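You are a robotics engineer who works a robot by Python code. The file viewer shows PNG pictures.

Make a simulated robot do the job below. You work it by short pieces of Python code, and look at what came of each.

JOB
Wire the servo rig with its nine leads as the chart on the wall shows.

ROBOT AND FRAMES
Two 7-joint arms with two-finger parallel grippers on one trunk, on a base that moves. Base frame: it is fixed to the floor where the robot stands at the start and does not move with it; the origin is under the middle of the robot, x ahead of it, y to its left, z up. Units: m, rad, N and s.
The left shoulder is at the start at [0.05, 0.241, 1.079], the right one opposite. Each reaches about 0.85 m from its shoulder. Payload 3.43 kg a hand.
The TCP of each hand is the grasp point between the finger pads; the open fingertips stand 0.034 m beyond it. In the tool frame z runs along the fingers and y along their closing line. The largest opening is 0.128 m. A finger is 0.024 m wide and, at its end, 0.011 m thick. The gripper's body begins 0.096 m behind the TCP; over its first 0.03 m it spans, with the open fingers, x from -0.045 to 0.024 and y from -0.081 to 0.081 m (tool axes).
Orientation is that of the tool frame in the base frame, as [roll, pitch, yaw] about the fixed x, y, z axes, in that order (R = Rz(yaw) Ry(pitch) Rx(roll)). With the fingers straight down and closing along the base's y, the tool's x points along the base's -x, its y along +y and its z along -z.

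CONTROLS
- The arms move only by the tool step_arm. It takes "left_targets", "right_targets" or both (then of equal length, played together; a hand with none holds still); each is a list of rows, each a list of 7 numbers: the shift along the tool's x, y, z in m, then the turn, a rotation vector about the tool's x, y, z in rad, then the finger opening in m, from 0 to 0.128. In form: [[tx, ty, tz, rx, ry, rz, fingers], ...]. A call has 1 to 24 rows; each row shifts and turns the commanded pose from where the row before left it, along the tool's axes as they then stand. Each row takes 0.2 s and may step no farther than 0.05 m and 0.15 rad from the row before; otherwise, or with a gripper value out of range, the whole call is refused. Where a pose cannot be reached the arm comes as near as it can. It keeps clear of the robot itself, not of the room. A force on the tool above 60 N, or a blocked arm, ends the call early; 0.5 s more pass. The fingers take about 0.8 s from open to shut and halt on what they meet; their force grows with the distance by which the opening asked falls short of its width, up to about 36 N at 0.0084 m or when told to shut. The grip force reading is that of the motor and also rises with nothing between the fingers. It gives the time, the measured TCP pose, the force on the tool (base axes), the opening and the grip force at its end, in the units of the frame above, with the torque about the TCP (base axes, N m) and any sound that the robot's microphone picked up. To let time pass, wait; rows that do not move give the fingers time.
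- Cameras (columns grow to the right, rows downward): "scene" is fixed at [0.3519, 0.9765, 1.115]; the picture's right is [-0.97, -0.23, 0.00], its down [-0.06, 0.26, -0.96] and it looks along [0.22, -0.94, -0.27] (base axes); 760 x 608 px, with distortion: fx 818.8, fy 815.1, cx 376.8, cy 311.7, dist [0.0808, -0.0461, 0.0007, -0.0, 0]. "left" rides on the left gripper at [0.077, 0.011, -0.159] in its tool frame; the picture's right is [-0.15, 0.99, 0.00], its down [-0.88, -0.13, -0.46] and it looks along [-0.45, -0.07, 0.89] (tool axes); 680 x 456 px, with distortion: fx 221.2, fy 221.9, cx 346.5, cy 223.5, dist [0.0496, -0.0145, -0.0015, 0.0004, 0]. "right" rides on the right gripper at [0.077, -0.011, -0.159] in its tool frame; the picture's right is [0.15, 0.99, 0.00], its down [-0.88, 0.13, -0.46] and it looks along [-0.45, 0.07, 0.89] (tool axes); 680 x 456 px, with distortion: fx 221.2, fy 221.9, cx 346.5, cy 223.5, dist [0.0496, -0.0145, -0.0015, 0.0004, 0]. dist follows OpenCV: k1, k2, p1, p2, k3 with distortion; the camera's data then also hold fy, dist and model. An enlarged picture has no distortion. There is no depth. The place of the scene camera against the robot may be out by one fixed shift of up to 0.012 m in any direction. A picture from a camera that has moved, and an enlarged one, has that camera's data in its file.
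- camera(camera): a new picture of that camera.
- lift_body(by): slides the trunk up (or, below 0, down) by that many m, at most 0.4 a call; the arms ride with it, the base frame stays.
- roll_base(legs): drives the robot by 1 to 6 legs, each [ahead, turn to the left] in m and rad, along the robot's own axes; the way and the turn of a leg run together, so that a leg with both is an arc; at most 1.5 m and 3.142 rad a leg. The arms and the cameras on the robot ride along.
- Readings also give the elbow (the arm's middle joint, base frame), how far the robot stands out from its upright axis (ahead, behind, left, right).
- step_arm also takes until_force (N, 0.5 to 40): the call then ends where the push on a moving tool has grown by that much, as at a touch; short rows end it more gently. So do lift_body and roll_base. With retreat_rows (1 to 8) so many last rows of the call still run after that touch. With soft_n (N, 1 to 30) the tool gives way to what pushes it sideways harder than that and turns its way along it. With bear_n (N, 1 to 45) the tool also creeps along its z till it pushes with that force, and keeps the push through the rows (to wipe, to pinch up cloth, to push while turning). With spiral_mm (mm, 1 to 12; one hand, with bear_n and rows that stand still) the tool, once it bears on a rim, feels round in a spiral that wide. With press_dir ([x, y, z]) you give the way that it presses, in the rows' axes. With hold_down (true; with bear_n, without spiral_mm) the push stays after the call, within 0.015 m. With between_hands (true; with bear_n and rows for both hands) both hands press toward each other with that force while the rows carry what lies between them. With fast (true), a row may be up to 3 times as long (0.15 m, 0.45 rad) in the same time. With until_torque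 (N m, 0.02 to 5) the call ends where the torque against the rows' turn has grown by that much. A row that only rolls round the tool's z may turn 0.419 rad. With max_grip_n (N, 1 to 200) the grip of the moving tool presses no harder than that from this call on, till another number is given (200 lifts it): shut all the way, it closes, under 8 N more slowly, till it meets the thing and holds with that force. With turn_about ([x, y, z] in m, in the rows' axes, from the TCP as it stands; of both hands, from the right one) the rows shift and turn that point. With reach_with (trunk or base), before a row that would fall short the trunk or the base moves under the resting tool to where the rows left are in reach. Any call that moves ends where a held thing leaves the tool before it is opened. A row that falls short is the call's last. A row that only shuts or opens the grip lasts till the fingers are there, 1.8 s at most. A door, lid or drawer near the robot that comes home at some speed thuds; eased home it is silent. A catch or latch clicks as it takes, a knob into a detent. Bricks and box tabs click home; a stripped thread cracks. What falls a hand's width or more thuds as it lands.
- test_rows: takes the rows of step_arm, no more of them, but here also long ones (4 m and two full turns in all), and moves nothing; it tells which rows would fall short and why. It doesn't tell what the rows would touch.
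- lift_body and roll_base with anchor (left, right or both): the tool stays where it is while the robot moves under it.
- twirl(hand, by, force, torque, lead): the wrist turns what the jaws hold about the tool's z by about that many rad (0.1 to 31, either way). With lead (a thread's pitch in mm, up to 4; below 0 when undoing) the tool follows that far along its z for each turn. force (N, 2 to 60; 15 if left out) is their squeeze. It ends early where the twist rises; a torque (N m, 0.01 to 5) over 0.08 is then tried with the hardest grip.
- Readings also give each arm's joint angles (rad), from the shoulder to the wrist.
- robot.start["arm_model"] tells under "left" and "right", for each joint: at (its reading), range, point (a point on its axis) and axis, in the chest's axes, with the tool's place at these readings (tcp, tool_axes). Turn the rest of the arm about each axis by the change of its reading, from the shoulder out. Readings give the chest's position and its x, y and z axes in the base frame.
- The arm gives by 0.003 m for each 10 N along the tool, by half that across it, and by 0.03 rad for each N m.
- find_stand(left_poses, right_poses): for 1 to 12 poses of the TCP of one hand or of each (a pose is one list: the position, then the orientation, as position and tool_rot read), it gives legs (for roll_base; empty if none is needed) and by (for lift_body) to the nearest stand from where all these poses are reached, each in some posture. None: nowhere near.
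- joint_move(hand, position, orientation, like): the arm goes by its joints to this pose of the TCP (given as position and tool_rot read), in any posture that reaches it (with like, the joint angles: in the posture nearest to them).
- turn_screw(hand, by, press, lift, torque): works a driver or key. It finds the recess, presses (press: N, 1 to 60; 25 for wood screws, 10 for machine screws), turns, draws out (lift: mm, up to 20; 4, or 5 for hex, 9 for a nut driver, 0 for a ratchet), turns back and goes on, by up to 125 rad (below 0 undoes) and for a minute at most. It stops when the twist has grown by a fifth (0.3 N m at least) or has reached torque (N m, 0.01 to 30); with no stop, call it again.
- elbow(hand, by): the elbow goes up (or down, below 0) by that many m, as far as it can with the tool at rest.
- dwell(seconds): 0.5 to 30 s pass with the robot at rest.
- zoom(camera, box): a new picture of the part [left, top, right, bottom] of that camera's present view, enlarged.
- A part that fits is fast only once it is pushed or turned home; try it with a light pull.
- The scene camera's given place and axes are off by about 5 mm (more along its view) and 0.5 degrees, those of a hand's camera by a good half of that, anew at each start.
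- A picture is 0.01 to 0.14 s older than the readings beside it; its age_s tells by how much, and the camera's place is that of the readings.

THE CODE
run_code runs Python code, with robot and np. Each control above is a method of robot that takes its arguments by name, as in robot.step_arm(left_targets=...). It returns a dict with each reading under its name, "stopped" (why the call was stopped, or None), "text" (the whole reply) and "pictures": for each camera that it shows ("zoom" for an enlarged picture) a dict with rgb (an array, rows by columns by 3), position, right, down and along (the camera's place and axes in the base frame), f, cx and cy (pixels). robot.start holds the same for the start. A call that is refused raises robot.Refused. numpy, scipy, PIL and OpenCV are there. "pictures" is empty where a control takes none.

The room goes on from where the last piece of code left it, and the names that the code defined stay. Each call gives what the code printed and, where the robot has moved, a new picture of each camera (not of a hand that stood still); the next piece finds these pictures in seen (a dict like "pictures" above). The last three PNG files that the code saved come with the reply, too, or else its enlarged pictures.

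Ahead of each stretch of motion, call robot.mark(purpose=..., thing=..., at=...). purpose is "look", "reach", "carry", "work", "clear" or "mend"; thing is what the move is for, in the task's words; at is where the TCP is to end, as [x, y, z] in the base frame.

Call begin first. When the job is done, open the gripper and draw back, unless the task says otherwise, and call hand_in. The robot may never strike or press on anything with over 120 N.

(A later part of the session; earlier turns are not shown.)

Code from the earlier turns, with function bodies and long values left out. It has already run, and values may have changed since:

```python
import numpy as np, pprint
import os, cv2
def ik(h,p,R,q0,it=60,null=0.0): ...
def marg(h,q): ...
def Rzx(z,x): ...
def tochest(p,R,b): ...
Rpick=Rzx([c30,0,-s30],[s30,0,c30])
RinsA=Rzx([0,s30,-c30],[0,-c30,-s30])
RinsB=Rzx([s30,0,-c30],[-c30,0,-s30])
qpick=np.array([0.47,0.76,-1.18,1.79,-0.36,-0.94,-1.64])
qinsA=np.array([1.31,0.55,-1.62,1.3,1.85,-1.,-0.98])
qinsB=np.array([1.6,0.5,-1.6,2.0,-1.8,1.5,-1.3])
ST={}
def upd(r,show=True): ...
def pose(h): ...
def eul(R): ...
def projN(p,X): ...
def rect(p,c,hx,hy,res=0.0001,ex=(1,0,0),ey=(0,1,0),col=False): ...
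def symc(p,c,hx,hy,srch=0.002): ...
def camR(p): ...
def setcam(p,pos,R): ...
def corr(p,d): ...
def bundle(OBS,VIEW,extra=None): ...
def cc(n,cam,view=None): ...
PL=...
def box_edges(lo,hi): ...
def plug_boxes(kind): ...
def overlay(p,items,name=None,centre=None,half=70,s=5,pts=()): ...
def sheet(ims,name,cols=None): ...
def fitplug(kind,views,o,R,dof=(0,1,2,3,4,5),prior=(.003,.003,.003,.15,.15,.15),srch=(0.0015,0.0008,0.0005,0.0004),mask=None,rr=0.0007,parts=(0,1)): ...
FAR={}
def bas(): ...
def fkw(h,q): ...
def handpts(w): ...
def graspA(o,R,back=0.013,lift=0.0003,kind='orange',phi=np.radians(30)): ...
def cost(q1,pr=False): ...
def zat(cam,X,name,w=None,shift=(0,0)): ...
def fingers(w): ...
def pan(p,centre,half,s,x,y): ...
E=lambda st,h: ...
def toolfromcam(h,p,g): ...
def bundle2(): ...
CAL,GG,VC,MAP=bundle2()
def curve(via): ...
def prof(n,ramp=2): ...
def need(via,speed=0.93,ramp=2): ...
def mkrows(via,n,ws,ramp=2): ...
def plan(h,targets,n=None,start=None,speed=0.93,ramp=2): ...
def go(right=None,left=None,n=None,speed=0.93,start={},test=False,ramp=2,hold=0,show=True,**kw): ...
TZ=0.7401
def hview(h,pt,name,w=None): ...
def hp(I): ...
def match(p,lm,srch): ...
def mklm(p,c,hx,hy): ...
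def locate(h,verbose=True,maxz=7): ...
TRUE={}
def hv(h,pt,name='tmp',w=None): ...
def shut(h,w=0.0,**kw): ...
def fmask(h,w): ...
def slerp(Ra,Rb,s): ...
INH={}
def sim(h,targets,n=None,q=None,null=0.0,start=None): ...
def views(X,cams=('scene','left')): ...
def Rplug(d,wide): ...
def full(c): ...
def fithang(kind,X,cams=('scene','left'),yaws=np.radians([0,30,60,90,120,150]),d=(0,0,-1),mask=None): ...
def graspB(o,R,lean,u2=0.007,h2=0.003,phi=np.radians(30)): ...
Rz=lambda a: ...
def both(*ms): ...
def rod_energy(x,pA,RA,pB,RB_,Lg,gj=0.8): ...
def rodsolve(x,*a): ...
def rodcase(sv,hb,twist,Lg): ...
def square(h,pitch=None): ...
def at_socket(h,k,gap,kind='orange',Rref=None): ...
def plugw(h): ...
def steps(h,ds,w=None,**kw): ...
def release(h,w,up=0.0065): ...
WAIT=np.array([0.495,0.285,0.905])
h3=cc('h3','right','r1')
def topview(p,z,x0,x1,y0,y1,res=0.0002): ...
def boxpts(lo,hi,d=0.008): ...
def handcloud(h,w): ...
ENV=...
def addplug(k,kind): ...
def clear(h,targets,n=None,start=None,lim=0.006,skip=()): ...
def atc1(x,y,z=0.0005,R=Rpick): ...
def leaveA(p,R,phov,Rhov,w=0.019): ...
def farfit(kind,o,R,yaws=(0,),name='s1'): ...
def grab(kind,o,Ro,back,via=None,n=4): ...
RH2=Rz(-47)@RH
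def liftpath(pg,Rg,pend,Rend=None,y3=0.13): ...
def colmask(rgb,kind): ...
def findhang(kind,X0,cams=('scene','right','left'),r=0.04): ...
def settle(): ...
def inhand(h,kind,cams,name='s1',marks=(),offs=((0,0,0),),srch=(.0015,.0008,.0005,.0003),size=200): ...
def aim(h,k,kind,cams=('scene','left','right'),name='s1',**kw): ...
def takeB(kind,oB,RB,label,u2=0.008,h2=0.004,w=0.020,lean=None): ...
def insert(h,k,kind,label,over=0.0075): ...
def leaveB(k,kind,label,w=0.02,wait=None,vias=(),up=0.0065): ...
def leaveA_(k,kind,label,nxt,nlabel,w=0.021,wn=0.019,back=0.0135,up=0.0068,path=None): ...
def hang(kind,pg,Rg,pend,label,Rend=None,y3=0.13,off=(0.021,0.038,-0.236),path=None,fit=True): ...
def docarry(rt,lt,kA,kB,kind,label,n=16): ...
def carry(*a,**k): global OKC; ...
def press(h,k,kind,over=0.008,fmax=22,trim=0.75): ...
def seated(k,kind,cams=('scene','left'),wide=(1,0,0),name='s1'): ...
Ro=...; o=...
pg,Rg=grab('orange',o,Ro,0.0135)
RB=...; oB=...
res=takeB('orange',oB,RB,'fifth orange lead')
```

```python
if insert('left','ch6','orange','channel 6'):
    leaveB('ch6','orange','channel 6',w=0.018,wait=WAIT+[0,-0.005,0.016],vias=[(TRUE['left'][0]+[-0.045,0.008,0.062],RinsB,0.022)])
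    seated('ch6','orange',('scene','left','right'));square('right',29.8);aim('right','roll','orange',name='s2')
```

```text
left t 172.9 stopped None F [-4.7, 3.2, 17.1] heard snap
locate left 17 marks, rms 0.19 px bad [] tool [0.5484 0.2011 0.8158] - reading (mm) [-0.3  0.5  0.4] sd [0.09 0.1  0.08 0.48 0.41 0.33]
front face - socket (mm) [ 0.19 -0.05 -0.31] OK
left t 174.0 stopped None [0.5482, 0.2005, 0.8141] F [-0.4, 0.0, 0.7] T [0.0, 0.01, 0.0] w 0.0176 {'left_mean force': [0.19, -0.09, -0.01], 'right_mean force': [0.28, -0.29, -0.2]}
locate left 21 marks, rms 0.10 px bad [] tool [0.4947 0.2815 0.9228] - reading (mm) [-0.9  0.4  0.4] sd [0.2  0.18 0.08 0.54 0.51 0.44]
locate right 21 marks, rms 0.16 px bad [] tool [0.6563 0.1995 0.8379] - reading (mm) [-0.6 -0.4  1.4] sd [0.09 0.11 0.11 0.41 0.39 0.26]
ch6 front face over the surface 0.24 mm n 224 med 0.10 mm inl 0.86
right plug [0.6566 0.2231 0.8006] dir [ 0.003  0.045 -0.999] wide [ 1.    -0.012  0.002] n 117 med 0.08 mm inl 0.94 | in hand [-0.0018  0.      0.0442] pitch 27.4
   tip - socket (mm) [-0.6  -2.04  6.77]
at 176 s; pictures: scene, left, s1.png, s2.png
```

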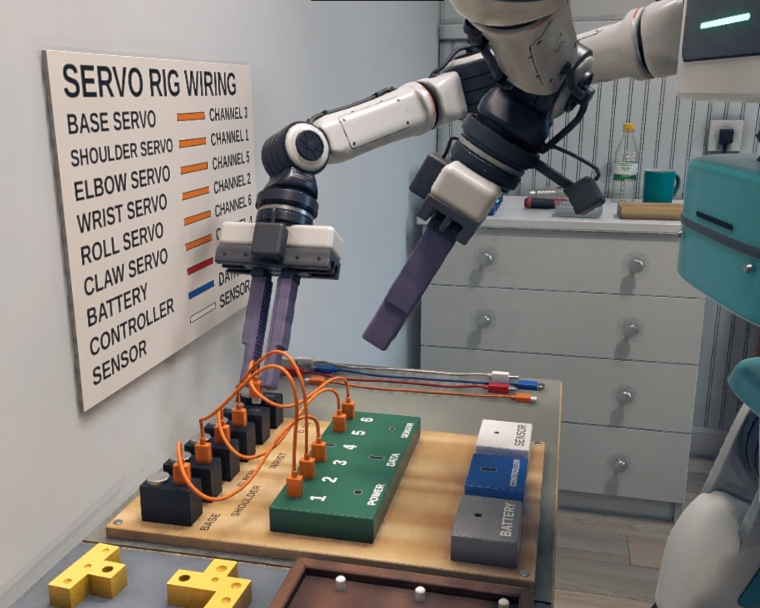

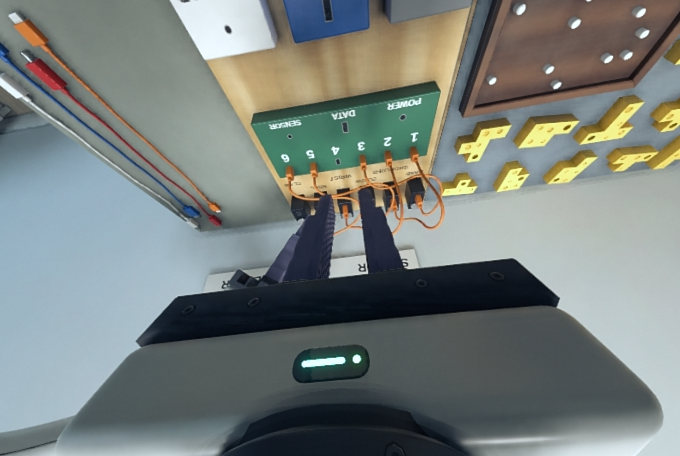

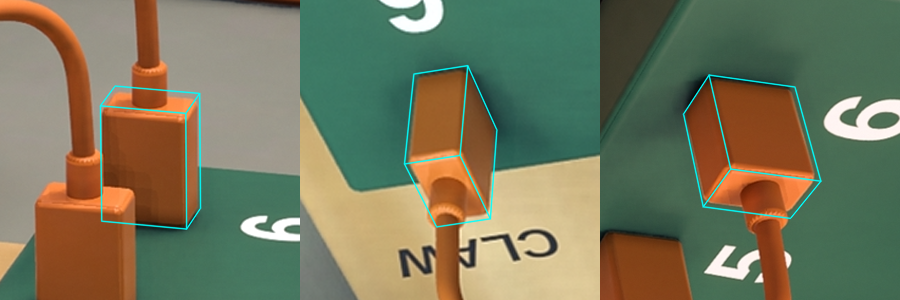

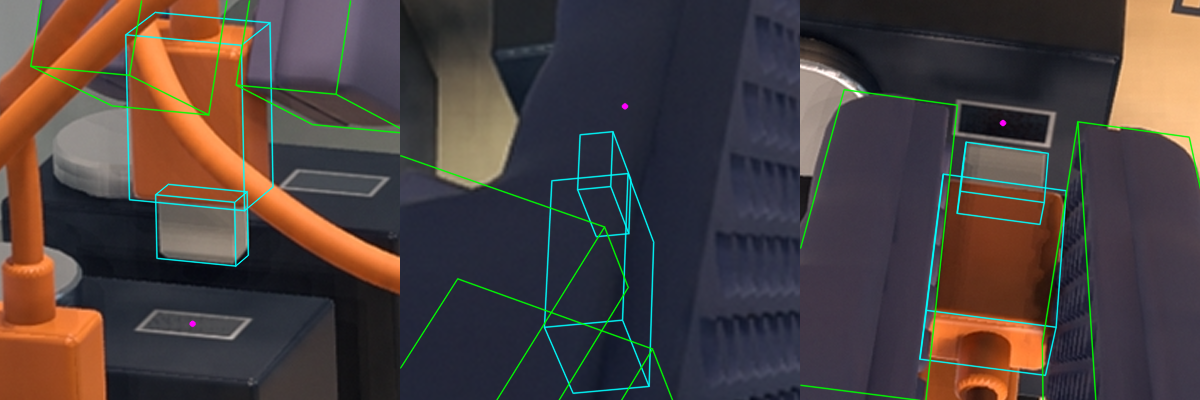

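```python
def aimfix(h,k,kind,pitch,cams=('scene','left','right'),name='s2'):
    square(h,pitch);o,R=plugw(h);p,Rt=TRUE[h];vs=views(o,cams);w=ST[h+'_grip_width'];oth='left' if h=='right' else 'right'
    o,R,info=fitplug(kind,vs,o,R,dof=(0,1,2),srch=(.001,.0006,.0004,.0003),mask=both(fmask(h,w),fmask(oth,ST[oth+'_grip_width'])));INH[h]=(Rt.T@(o-p),Rt.T@R)
    print(h,info,'in hand',INH[h][0],'tip - socket (mm)',((o+R[:,0]*PL[kind]['tl']-MAP[k])*1000).round(2),'dir',R[:,0].round(3))
    hf=lambda v:int(0.021*v['f']/((o-v['position'])@v['along']))
    sheet([overlay(v,[(kind,o,R),(fingers(w),p,Rt,(0,255,0))],centre=o+R[:,0]*0.001,half=hf(v),s=200/hf(v),pts=[MAP[k]]) for v in vs],name)
aimfix('right','roll','orange',29.7,('scene','right'))
```

```text
right n 114 med 0.12 mm inl 0.98 in hand [-0.0014 -0.      0.0441] tip - socket (mm) [-0.55 -2.72  6.68] dir [ 0.002  0.006 -1.   ]
at 176 s; pictures: s2.png
```

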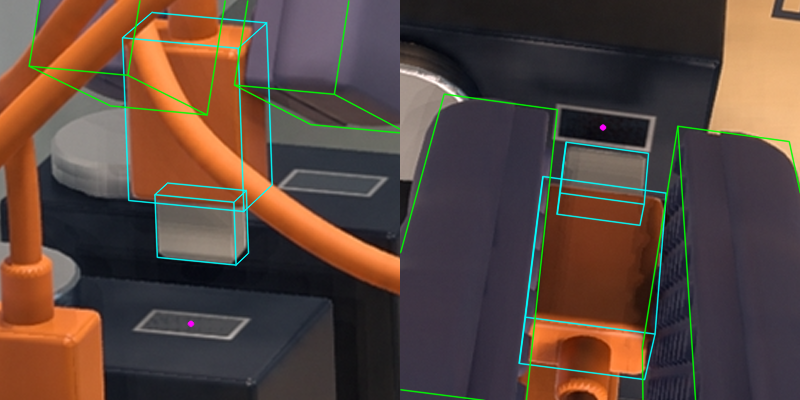

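```python
t,R=INH['right'];INH['right']=(t+TRUE['right'][1].T@[0,0.00027,0],R)
ENV['cable ch6']=([0.558,0.197,0.78],[0.615,0.27,0.84])
if insert('right','roll','orange','the roll servo',over=0.007):
    o,Ro=leaveA_('roll','orange','the roll servo','o1','sixth orange lead',back=0.0135);seated('roll','orange',('scene',))
```

```text
right t 178.4 stopped None F [-0.6, -2.3, 9.6] heard snap
locate right 20 marks, rms 0.17 px bad [] tool [0.6572 0.2019 0.8237] - reading (mm) [ 0.3 -0.3  1. ] sd [0.08 0.1  0.11 0.4  0.37 0.26]
front face - socket (mm) [ 0.07  0.22 -0.42] OK
right t 179.7 stopped None [0.657, 0.2025, 0.8229] F [0.2, -0.1, 0.0] T [0.02, 0.02, 0.0] w 0.0209 {'left_mean force': [-0.22, 0.19, -0.33], 'right_mean force': [0.31, -0.04, 0.09]}
clearance right {}
19 every row is in reach
locate right 3 marks, rms 0.14 px bad [] tool [0.6187 0.0163 0.7853] - reading (mm) [-0.7  0.5  0.4] sd [0.26 0.25 0.31 0.93 0.85 0.83]
locate left 21 marks, rms 0.11 px bad [] tool [0.4945 0.2814 0.9227] - reading (mm) [-0.2 -0.3  0.8] sd [0.2  0.18 0.08 0.54 0.51 0.44]
plug [0.665  0.0167 0.7441] yaw deg 0.5 n 110 med 0.09 mm inl 0.93
roll front face over the surface 0.28 mm n 70 med 0.09 mm inl 0.91
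at 184 s; pictures: scene, right, s2.png, s1.png
```

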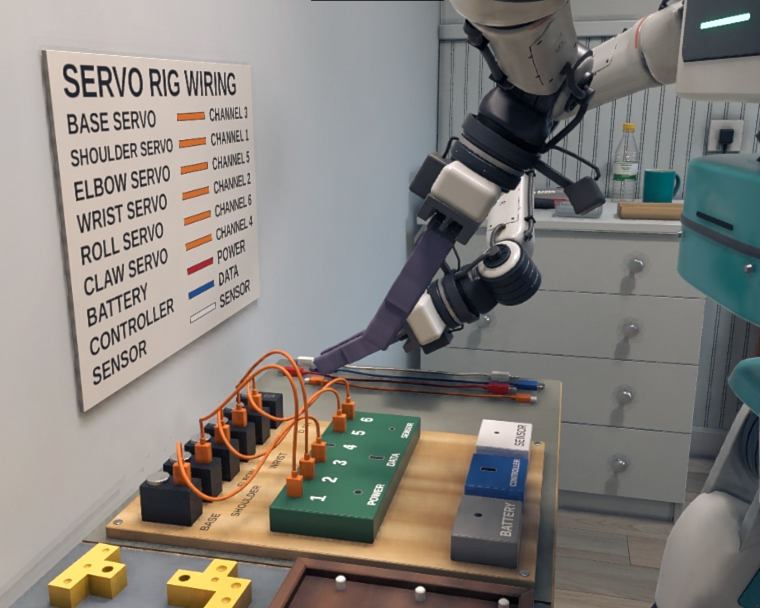

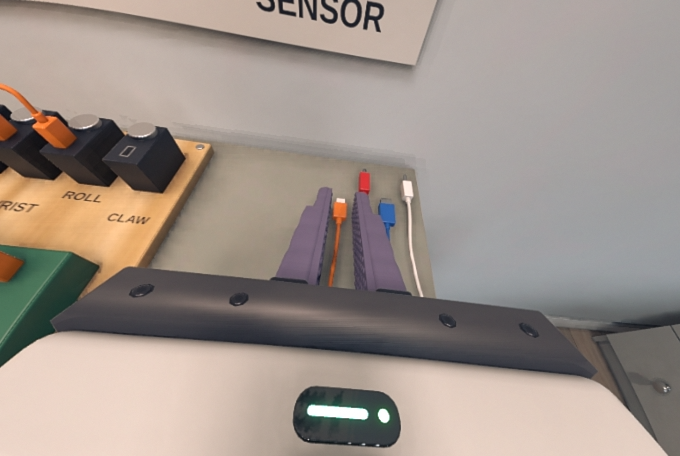

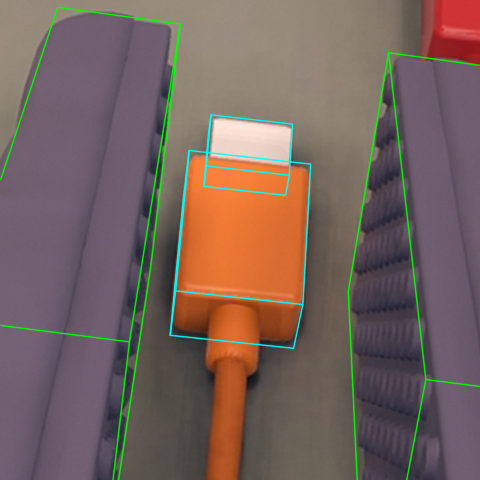

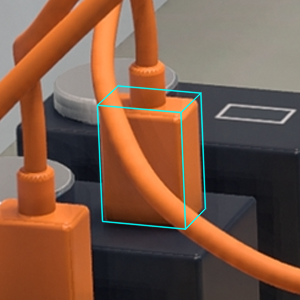

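```python
for kind,y0 in(('red',-0.008),('blue',-0.032),('white',-0.056)):
    out=[]
    for x in np.arange(0.62,0.69,0.01):
        row=topview(h3,TZ+0.003,x-.0002,x+.0002,y0-0.011,y0+0.011);m=colmask(row,kind)[1].astype(float)
        out.append((round(float(x),2),round(float(y0-0.011+0.0002*(m*np.arange(len(m))).sum()/max(m.sum(),1)),4)))
    print(kind,out)
sheet([topview(h3,TZ+0.003,0.62,0.735,-0.075,0.03,0.0003)],'s1')
```

```text
red [(0.62, -0.0053), (0.63, -0.0055), (0.64, -0.0063), (0.65, -0.0073), (0.66, -0.0081), (0.67, -0.0086), (0.68, -0.0083)]
blue [(0.62, -0.0315), (0.63, -0.032), (0.64, -0.0319), (0.65, -0.0321), (0.66, -0.0321), (0.67, -0.0324), (0.68, -0.043)]
white [(0.62, -0.0543), (0.63, -0.0537), (0.64, -0.0546), (0.65, -0.0556), (0.66, -0.0564), (0.67, -0.057), (0.68, -0.0567)]
at 184 s; pictures: s1.png
```

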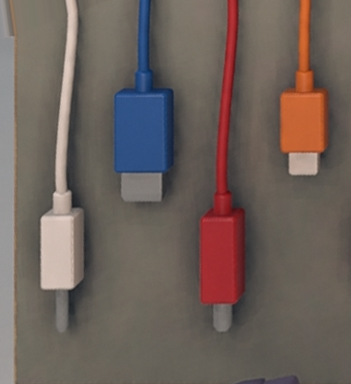

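```python
pg,Rg=grab('orange',o,Ro,0.0135)
if 0.0105<ST['right_grip_width']<0.0125:
    oB,RB=hang('orange',pg,Rg,[0.532,0.205,1.112],'sixth orange lead',y3=0.085)
```

```text
t 185.9 stopped None
  right [0.6289, 0.0167, 0.7695] [-3.136, -1.049, 0.001] F [-0.2, -0.2, 0.2] w 0.0118 35.4 q [ 1.12  0.91 -2.13  1.96 -0.3  -1.28 -0.97]
  left [0.4947, 0.2817, 0.9218] [3.138, 0.526, 3.133] F [0.2, 0.8, -0.2] w 0.0237 0.1 q [ 1.66  0.27 -1.83  2.12 -2.16  1.39 -1.39]
locate right 3 marks, rms 0.14 px bad [] tool [0.6289 0.0158 0.7693] - reading (mm) [ 0.  -0.9 -0.2] sd [0.23 0.24 0.28 0.9  0.8  0.81]
grasp error mm [ 0.8 -0.6  1.1]
plug [0.6648 0.0161 0.7441] yaw deg 1.9 n 44 med 0.12 mm inl 0.89
[-0.0035 -0.0001  0.0433] [ 0.4998 -0.      0.8661]
clearance right {}
23 every row is in reach
t 191.1 stopped None
  right [0.5343, 0.2078, 1.1115] [3.141, 0.153, -2.388] F [0.4, 1.2, -0.7] w 0.0118 36.2 q [ 2.    0.54 -1.56  1.8   1.88 -1.59  0.74]
  left [0.4948, 0.2816, 0.9216] [3.138, 0.526, 3.133] F [0.5, 0.4, -0.5] w 0.0237 0.0 q [ 1.66  0.27 -1.84  2.12 -2.16  1.39 -1.39]
locate left 21 marks, rms 0.10 px bad [] tool [0.4947 0.2814 0.9223] - reading (mm) [-0.2 -0.2  0.8] sd [0.2  0.18 0.08 0.54 0.51 0.44]
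locate right 19 marks, rms 0.09 px bad [] tool [0.5337 0.207  1.1117] - reading (mm) [-0.5 -0.8  0. ] sd [0.41 0.4  0.21 0.8  0.74 0.53]
hanging body near [0.5715 0.251  0.8765] score 1.77
plug [0.5709 0.2494 0.867 ] dir [ 0.009 -0.023 -1.   ] wide [-0.908  0.418 -0.018] yaw deg 155.3 n 202 med 0.08 mm inl 0.92
at 195 s; pictures: scene, right, s1.png
```

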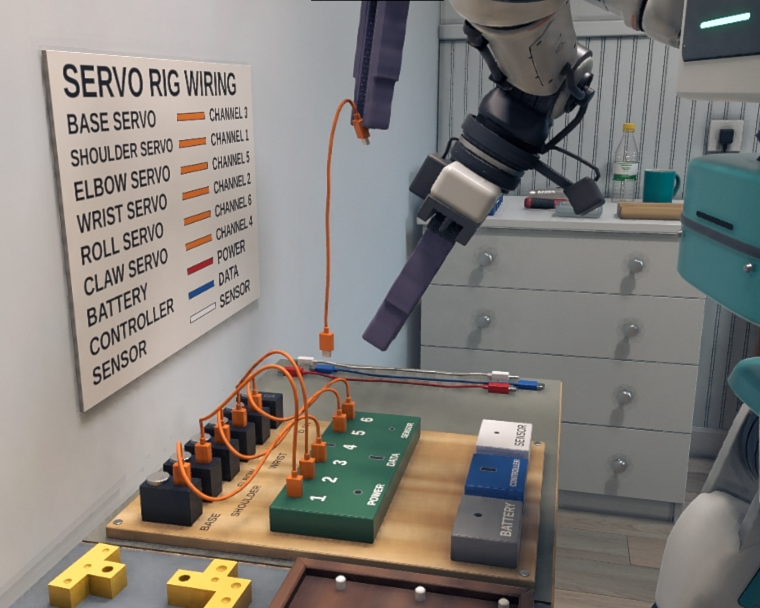

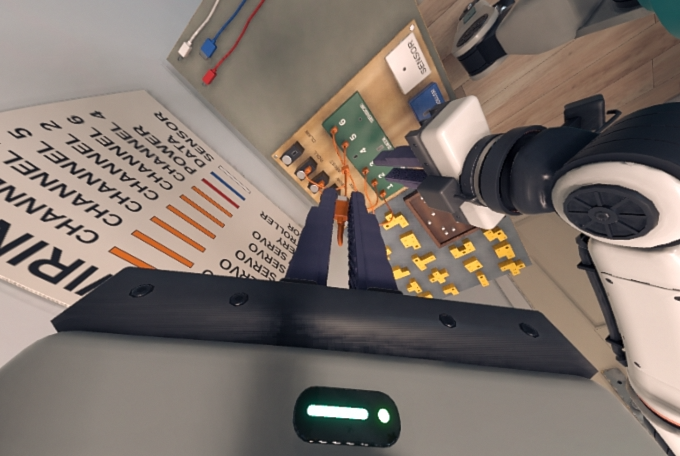

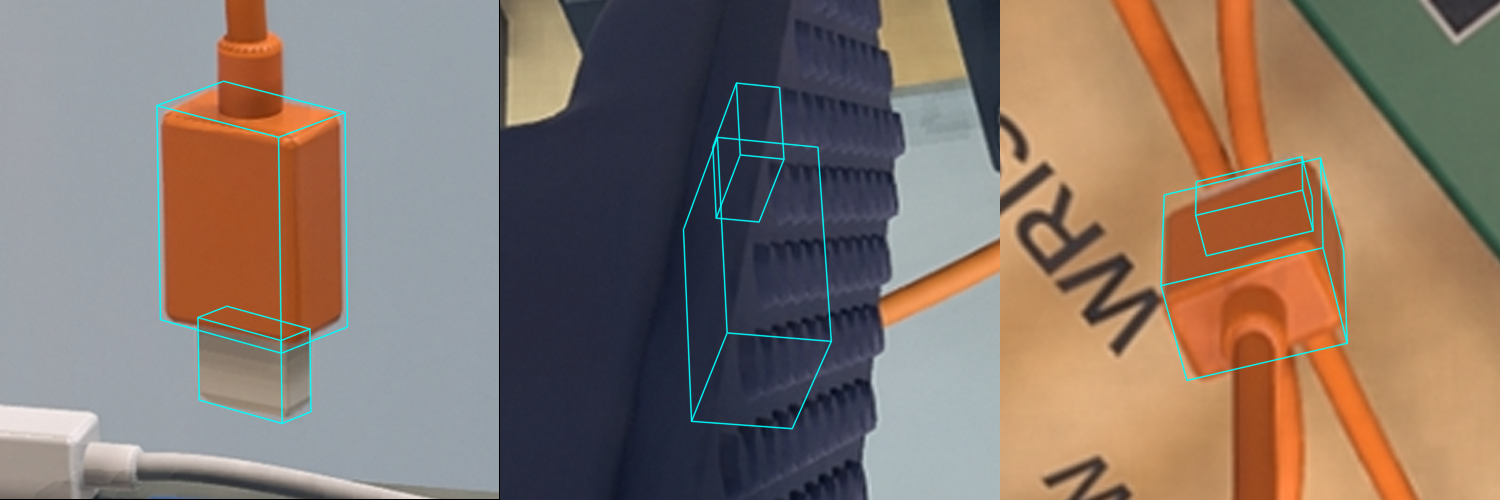

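```python
vs=views(oB+[0,0,0.009],('scene','right'));ims=[]
for yw in(160,165,170):
    f=fitplug('orange',vs,oB,Rplug([0,0,-1],[np.cos(np.radians(yw)),np.sin(np.radians(yw)),0]),dof=(0,1,2,4,5),srch=(.001,.0006,.0004,.0003));print(yw,f[0],f[1][:,0].round(3),f[2])
    ims+=[overlay(v,[('orange',f[0],f[1])],centre=f[0]+[0,0,.006],half=int(0.016*v['f']/((oB-v['position'])@v['along'])),s=130/int(0.016*v['f']/((oB-v['position'])@v['along']))) for v in vs]
    if yw==165: keep=f
sheet(ims,'s1',6)
```

```text
160 [0.571  0.2496 0.8671] [ 0.013 -0.013 -1.   ] n 205 med 0.13 mm inl 0.95
165 [0.571  0.2498 0.8672] [ 0.022  0.02  -1.   ] n 183 med 0.07 mm inl 0.89
170 [0.571  0.2497 0.8672] [ 0.025  0.027 -0.999] n 181 med 0.12 mm inl 0.88
at 195 s; pictures: s1.png
```

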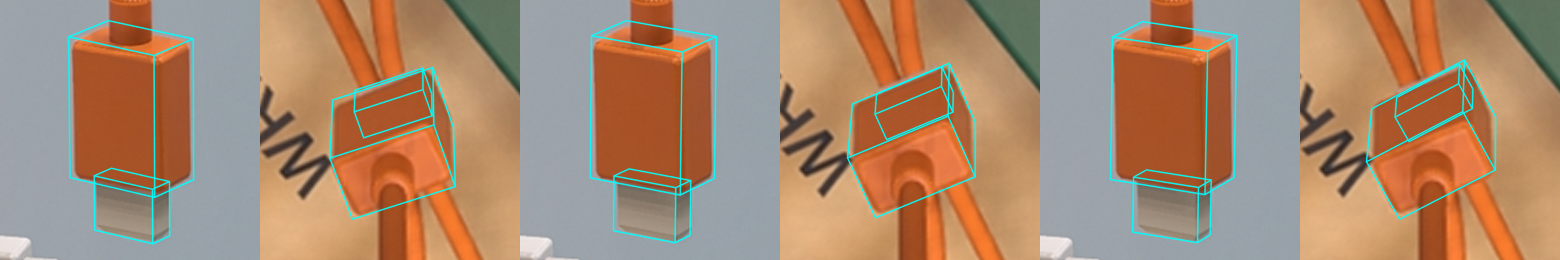

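```python
oB=np.array([0.571,0.2497,0.8672]);RB=Rplug([0.018,0.005,-1],[np.cos(np.radians(163)),np.sin(np.radians(163)),0])
for k in('cable ch3','cable ch5','cable ch6','arch 1'): ENV.pop(k,None)
res=takeB('orange',oB,RB,'sixth orange lead');os.replace('s1.png','s3.png')
if res and 0.006<ST['left_grip_width']<0.0075:
    square('left',30)
    rt,lt=carry('claw','ch4','orange',viaB=lambda p,R:[(np.array([p[0]-0.008,0.269,0.885]),R),(p+[-0.006,0,0.025],R)])
    if OKC: docarry(rt,lt,'claw','ch4','orange','lead from the claw servo to channel 4')
```

```text
clearance left {}
7 every row is in reach
t 197.5 stopped None
  right [0.5342, 0.2078, 1.1117] [3.141, 0.153, -2.386] F [0.3, -1.6, 0.3] w 0.0118 35.9 q [ 2.    0.54 -1.56  1.8   1.88 -1.59  0.74]
  left [0.5579, 0.2544, 0.9043] [3.136, 0.535, 2.845] F [-0.6, -0.7, -0.2] w 0.0068 36.4 q [ 1.63  0.25 -1.87  1.89 -2.15  1.11 -1.81]
locate left 15 marks, rms 0.12 px bad [] tool [0.5569 0.2535 0.9061] - reading (mm) [-1.  -0.9  1.8] sd [0.19 0.18 0.1  0.67 0.58 0.51]
locate right 16 marks, rms 0.10 px bad [] tool [0.5337 0.207  1.1117] - reading (mm) [-0.5 -0.8 -0. ] sd [0.38 0.39 0.21 0.81 0.69 0.47]
left plug [0.5702 0.2493 0.8669] dir [-0.005  0.007 -1.   ] wide [-0.958  0.287  0.007] n 62 med 0.06 mm inl 0.97 | in hand [ 0.0082 -0.0005  0.0408] pitch 31.2
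clearance right {}
clearance left {}
16 every row is in reach
t 201.2 stopped None
  right [0.6554, 0.1565, 0.8368] [-3.136, 0.524, -1.577] F [0.3, -0.1, -0.4] w 0.0118 36.4 q [ 1.31  0.78 -1.61  1.45  1.8  -0.93 -0.83]
  left [0.5504, 0.272, 0.8275] [3.137, 0.523, 3.14] F [0.4, 0.0, -0.5] w 0.0068 35.6 q [ 1.48  0.18 -1.96  1.81 -2.32  1.21 -1.46]
locate left 18 marks, rms 0.14 px bad [] tool [0.5501 0.2719 0.828 ] - reading (mm) [-0.3 -0.1  0.5] sd [0.1  0.1  0.05 0.45 0.42 0.32]
locate right 16 marks, rms 0.14 px bad [] tool [0.6552 0.1571 0.8372] - reading (mm) [-0.2  0.6  0.4] sd [0.12 0.14 0.14 0.47 0.44 0.31]
left plug [0.563  0.2722 0.7887] dir [-0.015  0.003 -1.   ] wide [-1.    -0.002  0.015] n 112 med 0.06 mm inl 0.90 | in hand [0.0085 0.0001 0.0404] pitch 30.9
   tip - socket (mm) [0.22 1.2  4.98]
right plug [0.6556 0.1821 0.8018] dir [ 0.005  0.009 -1.   ] wide [ 1.    -0.007  0.005] n 200 med 0.09 mm inl 0.94 | in hand [-0.0039 -0.0001  0.0431] pitch 29.5
   tip - socket (mm) [-1.56 -1.41  8.04]
at 201 s; pictures: scene, right, left, s3.png, s1.png, s2.png
```

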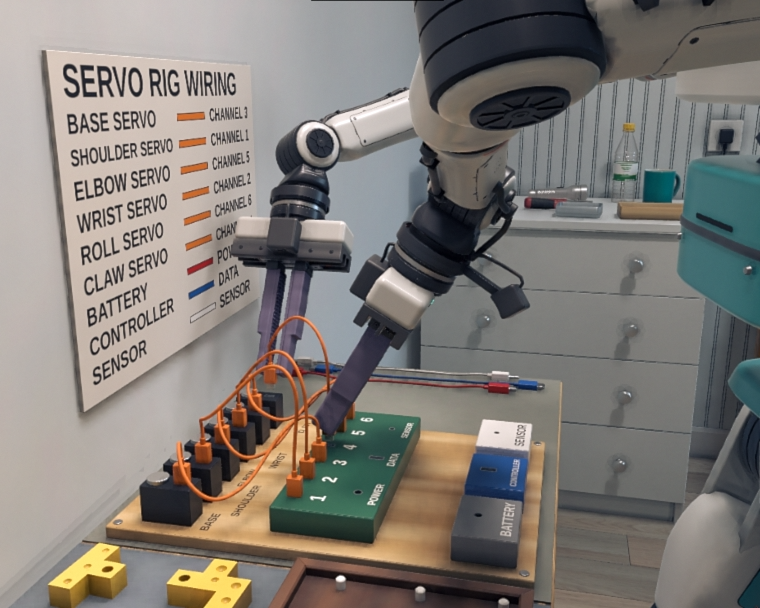

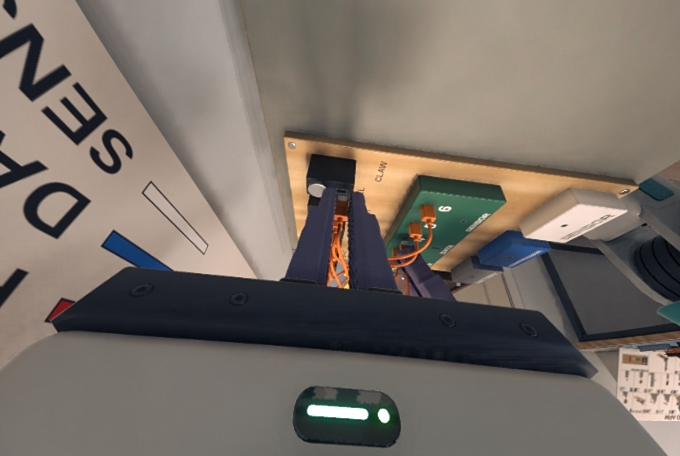

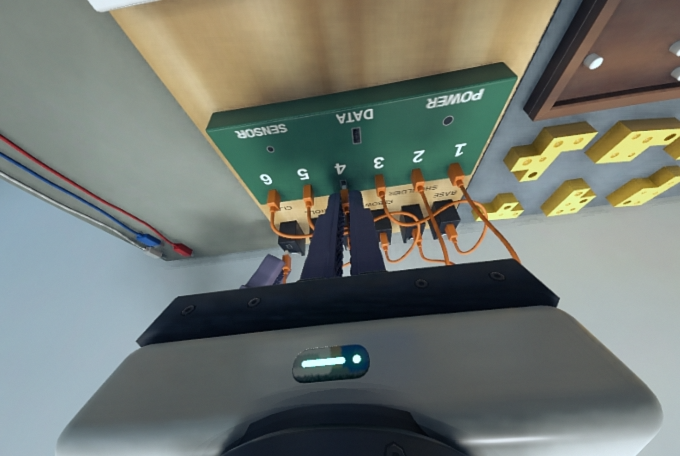

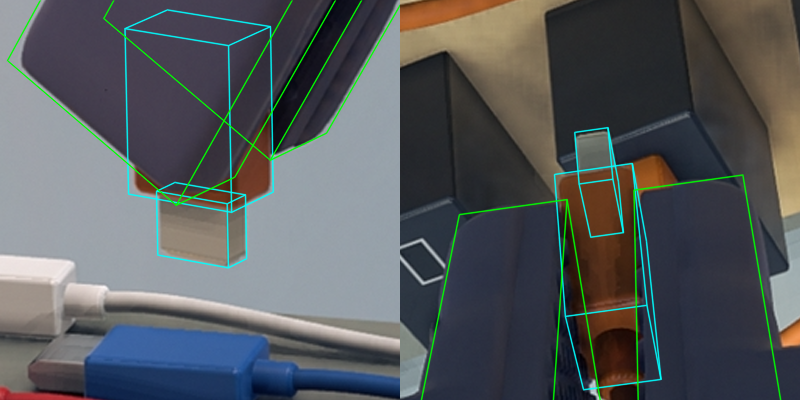

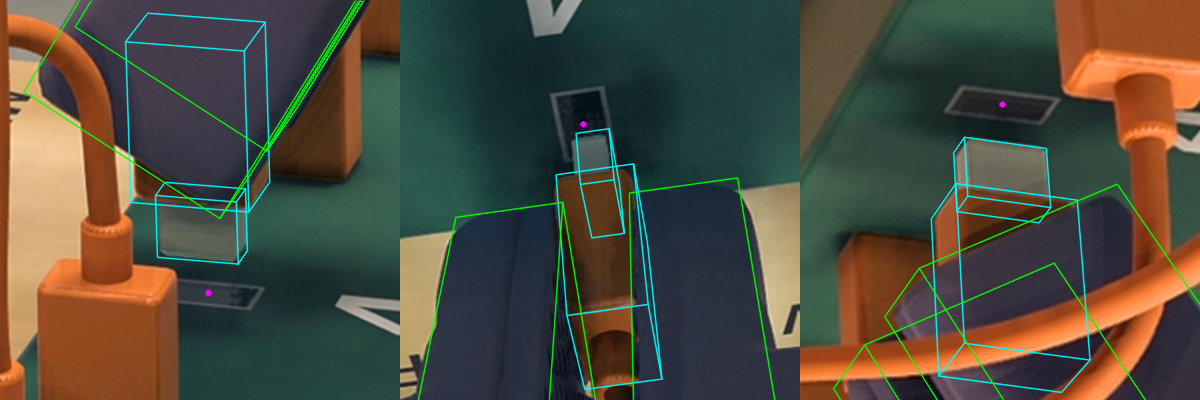

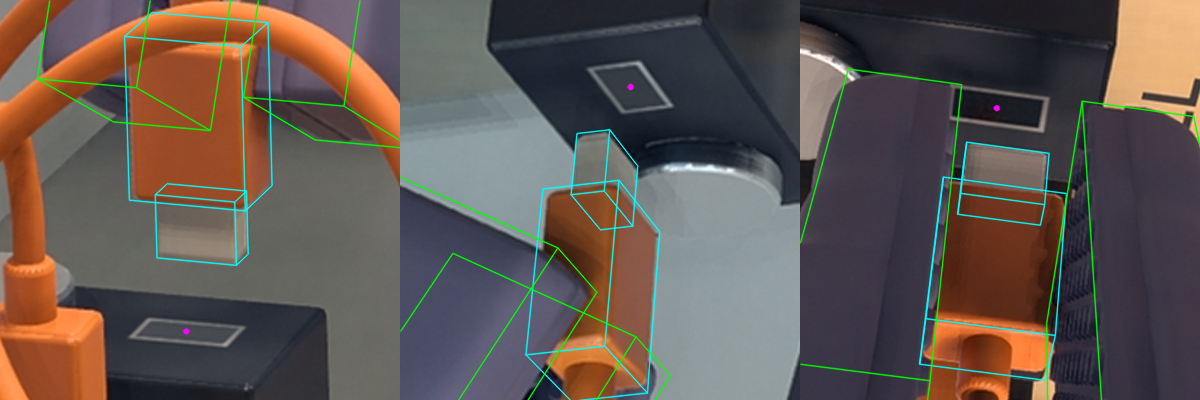

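```python
if insert('left','ch4','orange','channel 4'):
    leaveB('ch4','orange','channel 4',w=0.016,wait=np.array([0.495,0.295,0.915]),vias=[(TRUE['left'][0]+[-0.045,0.003,0.062],RinsB,0.022)])
    sheet(sum([seated(k,'orange',('scene','left'),name=None) for k in('ch4','ch5')],[]),'s1');aimfix('right','claw','orange',29.6)
```

```text
left t 203.1 stopped None F [-2.5, 1.8, 13.7] heard snap
locate left 16 marks, rms 0.16 px bad [] tool [0.5495 0.271  0.8157] - reading (mm) [ 0.3 -0.7 -0.3] sd [0.1  0.1  0.05 0.48 0.44 0.32]
front face - socket (mm) [ 0.14  0.41 -0.16] OK
left t 204.2 stopped None [0.5497, 0.2711, 0.8124] F [-0.2, -0.2, 0.0] T [-0.03, 0.01, -0.02] w 0.0157 {'left_mean force': [0.21, 0.29, 0.01], 'right_mean force': [0.46, 0.26, -0.26]}
locate left 21 marks, rms 0.12 px bad [] tool [0.4942 0.2946 0.9179] - reading (mm) [-0.6 -0.3  2.6] sd [0.17 0.17 0.07 0.52 0.45 0.43]
locate right 18 marks, rms 0.14 px bad [] tool [0.6549 0.1567 0.8375] - reading (mm) [-0.8  0.6  0.5] sd [0.12 0.13 0.14 0.43 0.42 0.31]
ch4 front face over the surface 0.36 mm n 152 med 0.09 mm inl 0.90
ch5 front face over the surface 0.29 mm n 148 med 0.10 mm inl 0.89
right n 198 med 0.08 mm inl 0.91 in hand [-0.0039 -0.0001  0.0431] tip - socket (mm) [-1.87 -1.84  8.39] dir [ 0.004  0.008 -1.   ]
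at 206 s; pictures: scene, left, s1.png, s2.png
```

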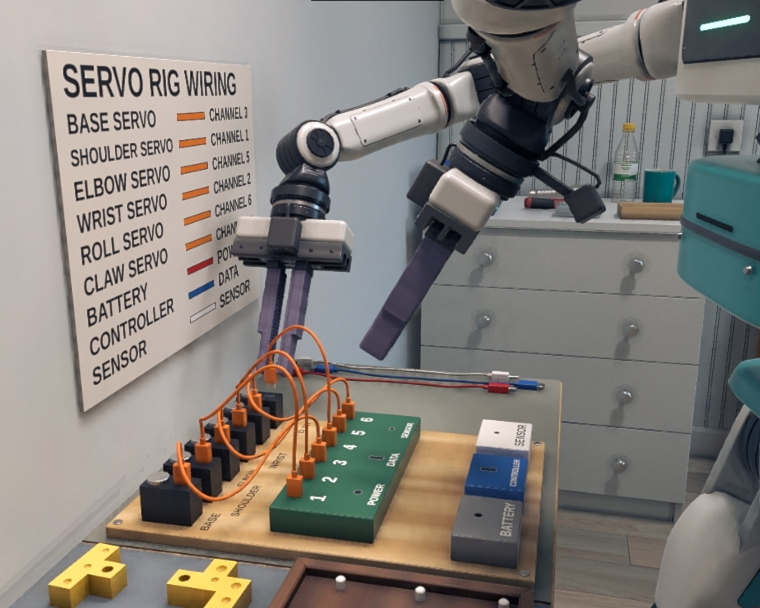

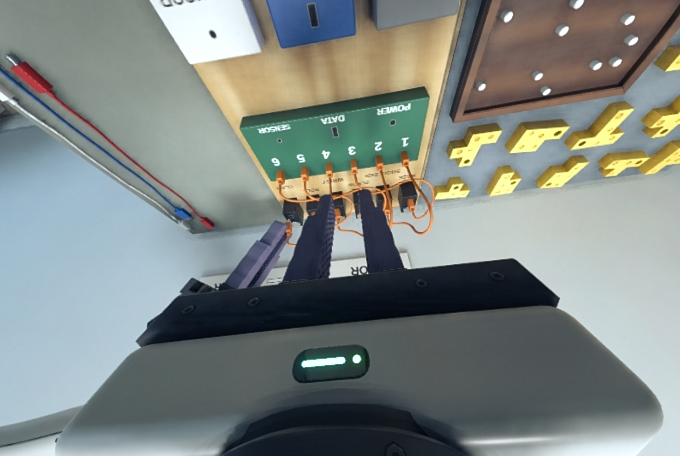

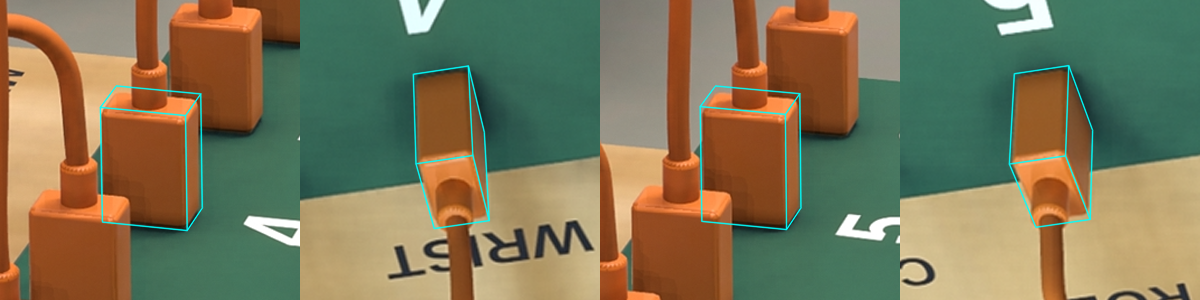

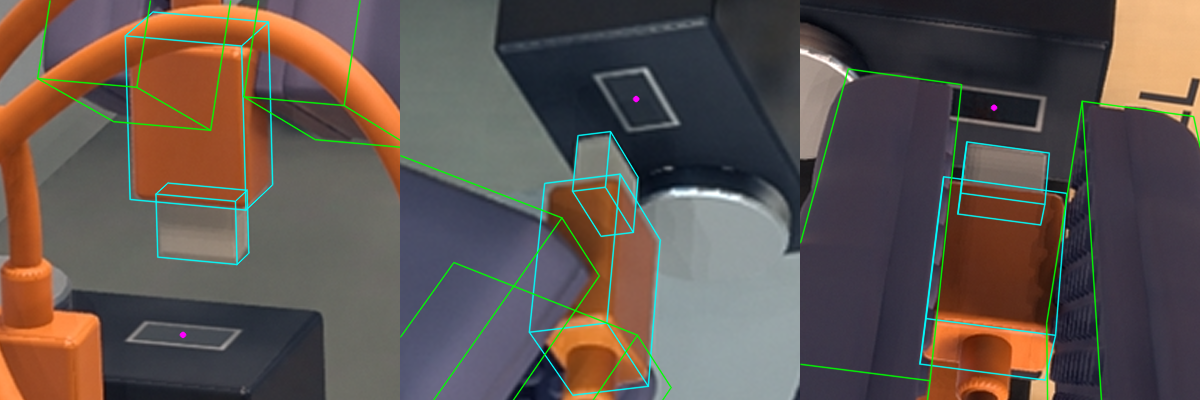

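```python
ok=insert('right','claw','orange','the claw servo',over=0.007)
b0=bas()
for back in(0.11,):
    b=(b0[0]-back*np.cos(b0[2]),b0[1]-back*np.sin(b0[2]),b0[2],b0[3]);print(np.round(b,3))
    for nm,h,p,R,q0_ in [('pickW','right',[0.665,-0.056,0.768],Rpick,qpick),('pickR','right',[0.665,-0.008,0.768],Rpick,qpick),('hang','right',[0.43,0.2,1.10],RH2,np.array([1.9,.5,-1.5,1.8,1.8,-1.6,.75])),('hP','right',[0.5117,0.335,0.83],RinsA,qinsA),('hS','right',[0.5117,0.195,0.83],RinsA,qinsA),('B','left',[0.393,0.3735,0.83],RinsB,qinsB),('S','left',[0.393,0.2036,0.83],RinsB,qinsB)]:
        q,e,Ps=ik(h,*tochest(p,R,b),q0_,60,0.3);print('   %-7s'%nm,q.round(2),'m %.2f e %.3f'%(marg(h,q).min(),e),'wrist in chest',Ps[5].round(2))
sheet([np.zeros((8,8,3),np.uint8)],'s1')
```

```text
right t 207.8 stopped None F [-5.2, -4.6, 14.0] heard snap
locate right 14 marks, rms 0.12 px bad [] tool [0.6573 0.1585 0.8219] - reading (mm) [-0.8 -0.4  1.2] sd [0.13 0.14 0.17 0.47 0.47 0.39]
front face - socket (mm) [ 0.14  0.16 -0.12] OK
[-0.014  0.179  0.21   1.178]
   pickW   [ 0.59  0.87 -1.1   1.49 -0.2  -0.73 -1.59] m 1.02 e 0.000 wrist in chest [ 0.42 -0.33 -0.29]
   pickR   [ 0.61  0.76 -1.12  1.48 -0.21 -0.82 -1.63] m 1.03 e 0.000 wrist in chest [ 0.43 -0.28 -0.29]
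   hang    [ 2.06  0.49 -1.67  1.77  1.92 -1.51  0.73] m 0.50 e 0.000 wrist in chest [ 0.41 -0.09  0.16]
   hP      [ 1.27  0.27 -1.57  1.23  1.56 -0.93 -0.48] m 0.68 e 0.000 wrist in chest [ 0.52 -0.07 -0.14]
   hS      [ 1.24  0.68 -1.55  1.54  1.62 -0.93 -0.61] m 0.98 e 0.000 wrist in chest [ 0.49 -0.21 -0.14]
   B       [ 1.35  0.67 -1.86  2.14 -2.5   1.24 -1.64] m 0.37 e 0.000 wrist in chest [ 0.32  0.13 -0.14]
   S       [ 1.46  0.05 -1.96  1.88 -2.34  1.34 -1.31] m 0.45 e 0.000 wrist in chest [ 0.29 -0.04 -0.14]
at 208 s; pictures: scene, right, s1.png
```

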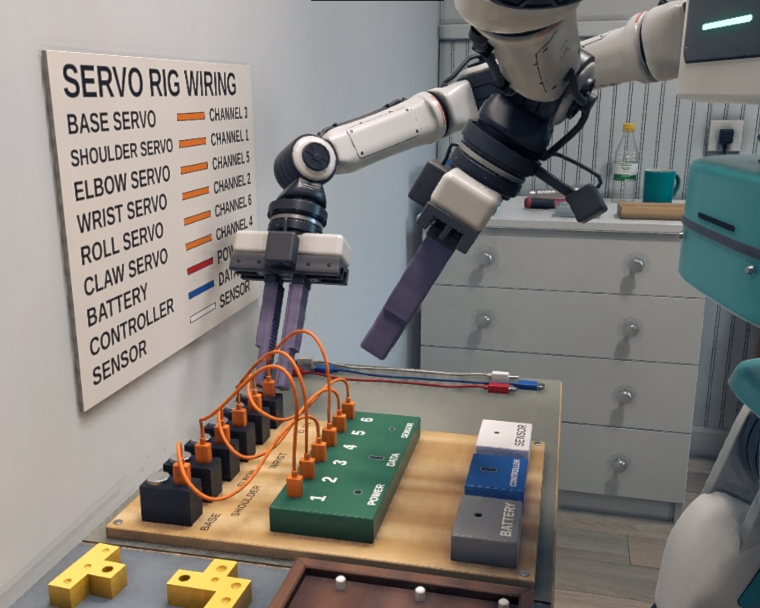

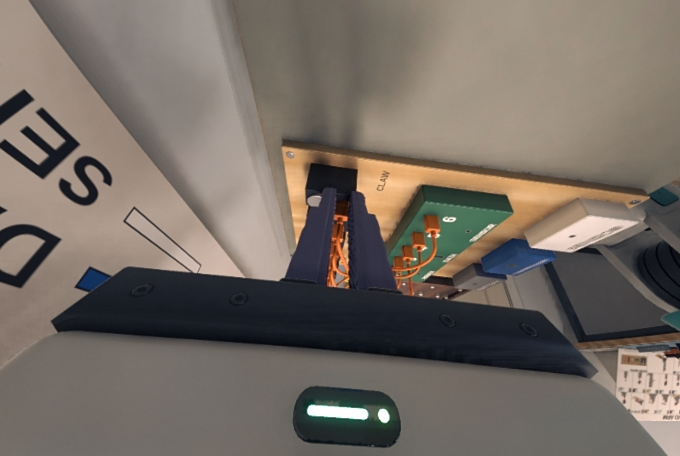

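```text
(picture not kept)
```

```python
if ok:
    p,R=TRUE['right'];robot.mark(purpose='clear',thing='plug in the claw servo',at=[0.655,0.085,0.885]);release('right',0.021,0.007);addplug('claw','orange')
    p,R=pose('right');rt=[(p+[0,-0.03,0.04],R),(np.array([0.655,0.08,0.885]),slerp(R,Rpick,0.25),0.018)];clear('right',rt,skip=('plug claw',));go(right=rt,show=False)
    kn,o,Ro=FAR['red'];pg,Rg=graspA(o,Ro,back=0.0155);ph=pg+[-0.008,0,0.02]
    robot.mark(purpose='reach',thing='far plug of the red lead',at=[float(a) for a in pg])
    upd(robot.roll_base(legs=[[-0.115,0]]));print(ST['robot x, y, heading'])
    p,R=pose('right');rt=[(ph+[-0.02,0.005,0.055],slerp(R,Rg,0.85)),(ph,Rg,0.018)];clear('right',rt);n=need([(p,R)]+[t[:2] for t in rt])
    if 'every row' in go(right=rt,test=True,n=n)['text']:
        go(right=rt,n=n);settle();locate('right');locate('left');o,Ro=farfit(kn,o,Ro,name='s2');print(FAR['red'][1]);seated('claw','orange')
```

```text
right t 209.1 stopped None [0.659, 0.1592, 0.8209] F [0.2, -0.1, -0.6] T [0.0, 0.01, -0.01] w 0.0208 {'left_mean force': [-0.38, 0.06, -0.15], 'right_mean force': [0.16, -0.09, 0.15]}
clearance right {'claw': (np.float64(5.3), 0.03), 'claw horn': (np.float64(2.6), 0.03)}
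t 212.5 stopped None
  right [0.5435, 0.0571, 0.8845] [-2.89, 0.167, -1.185] F [0.1, -0.4, -0.3] w 0.0187 0.1 q [ 1.5   0.94 -1.68  1.72  1.49 -1.11 -0.93]
  left [0.3829, 0.2699, 0.9179] [3.14, 0.527, -3.141] F [0.0, 0.8, 0.6] w 0.0236 0.1 q [ 1.65  0.31 -1.84  2.15 -2.17  1.39 -1.4 ]
[-0.0174, 0.1757, 0.209]
clearance right {}
14 every row is in reach
t 215.8 stopped None
  right [0.6626, -0.0079, 0.7865] [3.13, -1.048, 0.009] F [0.2, 0.4, -0.1] w 0.0187 0.1 q [ 1.28  0.78 -2.06  1.55 -0.06 -0.92 -1.07]
  left [0.3827, 0.27, 0.9177] [3.14, 0.525, -3.141] F [0.1, -0.7, -0.2] w 0.0236 0.0 q [ 1.66  0.31 -1.84  2.15 -2.17  1.39 -1.4 ]
locate right 0 marks, rms 0.00 px bad [] tool [ 0.6633 -0.0082  0.7869] - reading (mm) [ 0.7 -0.3  0.4] sd [0.68 0.68 0.67 1.05 1.05 1.06]
locate left 16 marks, rms 0.10 px bad [] tool [0.3836 0.2707 0.9176] - reading (mm) [ 0.9  0.7 -0.1] sd [0.21 0.21 0.11 0.58 0.54 0.46]
plug [ 0.71   -0.0079  0.7455] yaw deg -0.1 n 118 med 0.04 mm inl 0.98
[ 0.7085 -0.0077  0.7455]
claw front face over the surface 0.35 mm n 70 med 0.08 mm inl 0.90
at 216 s; pictures: scene, right, left, s2.png, s1.png
```

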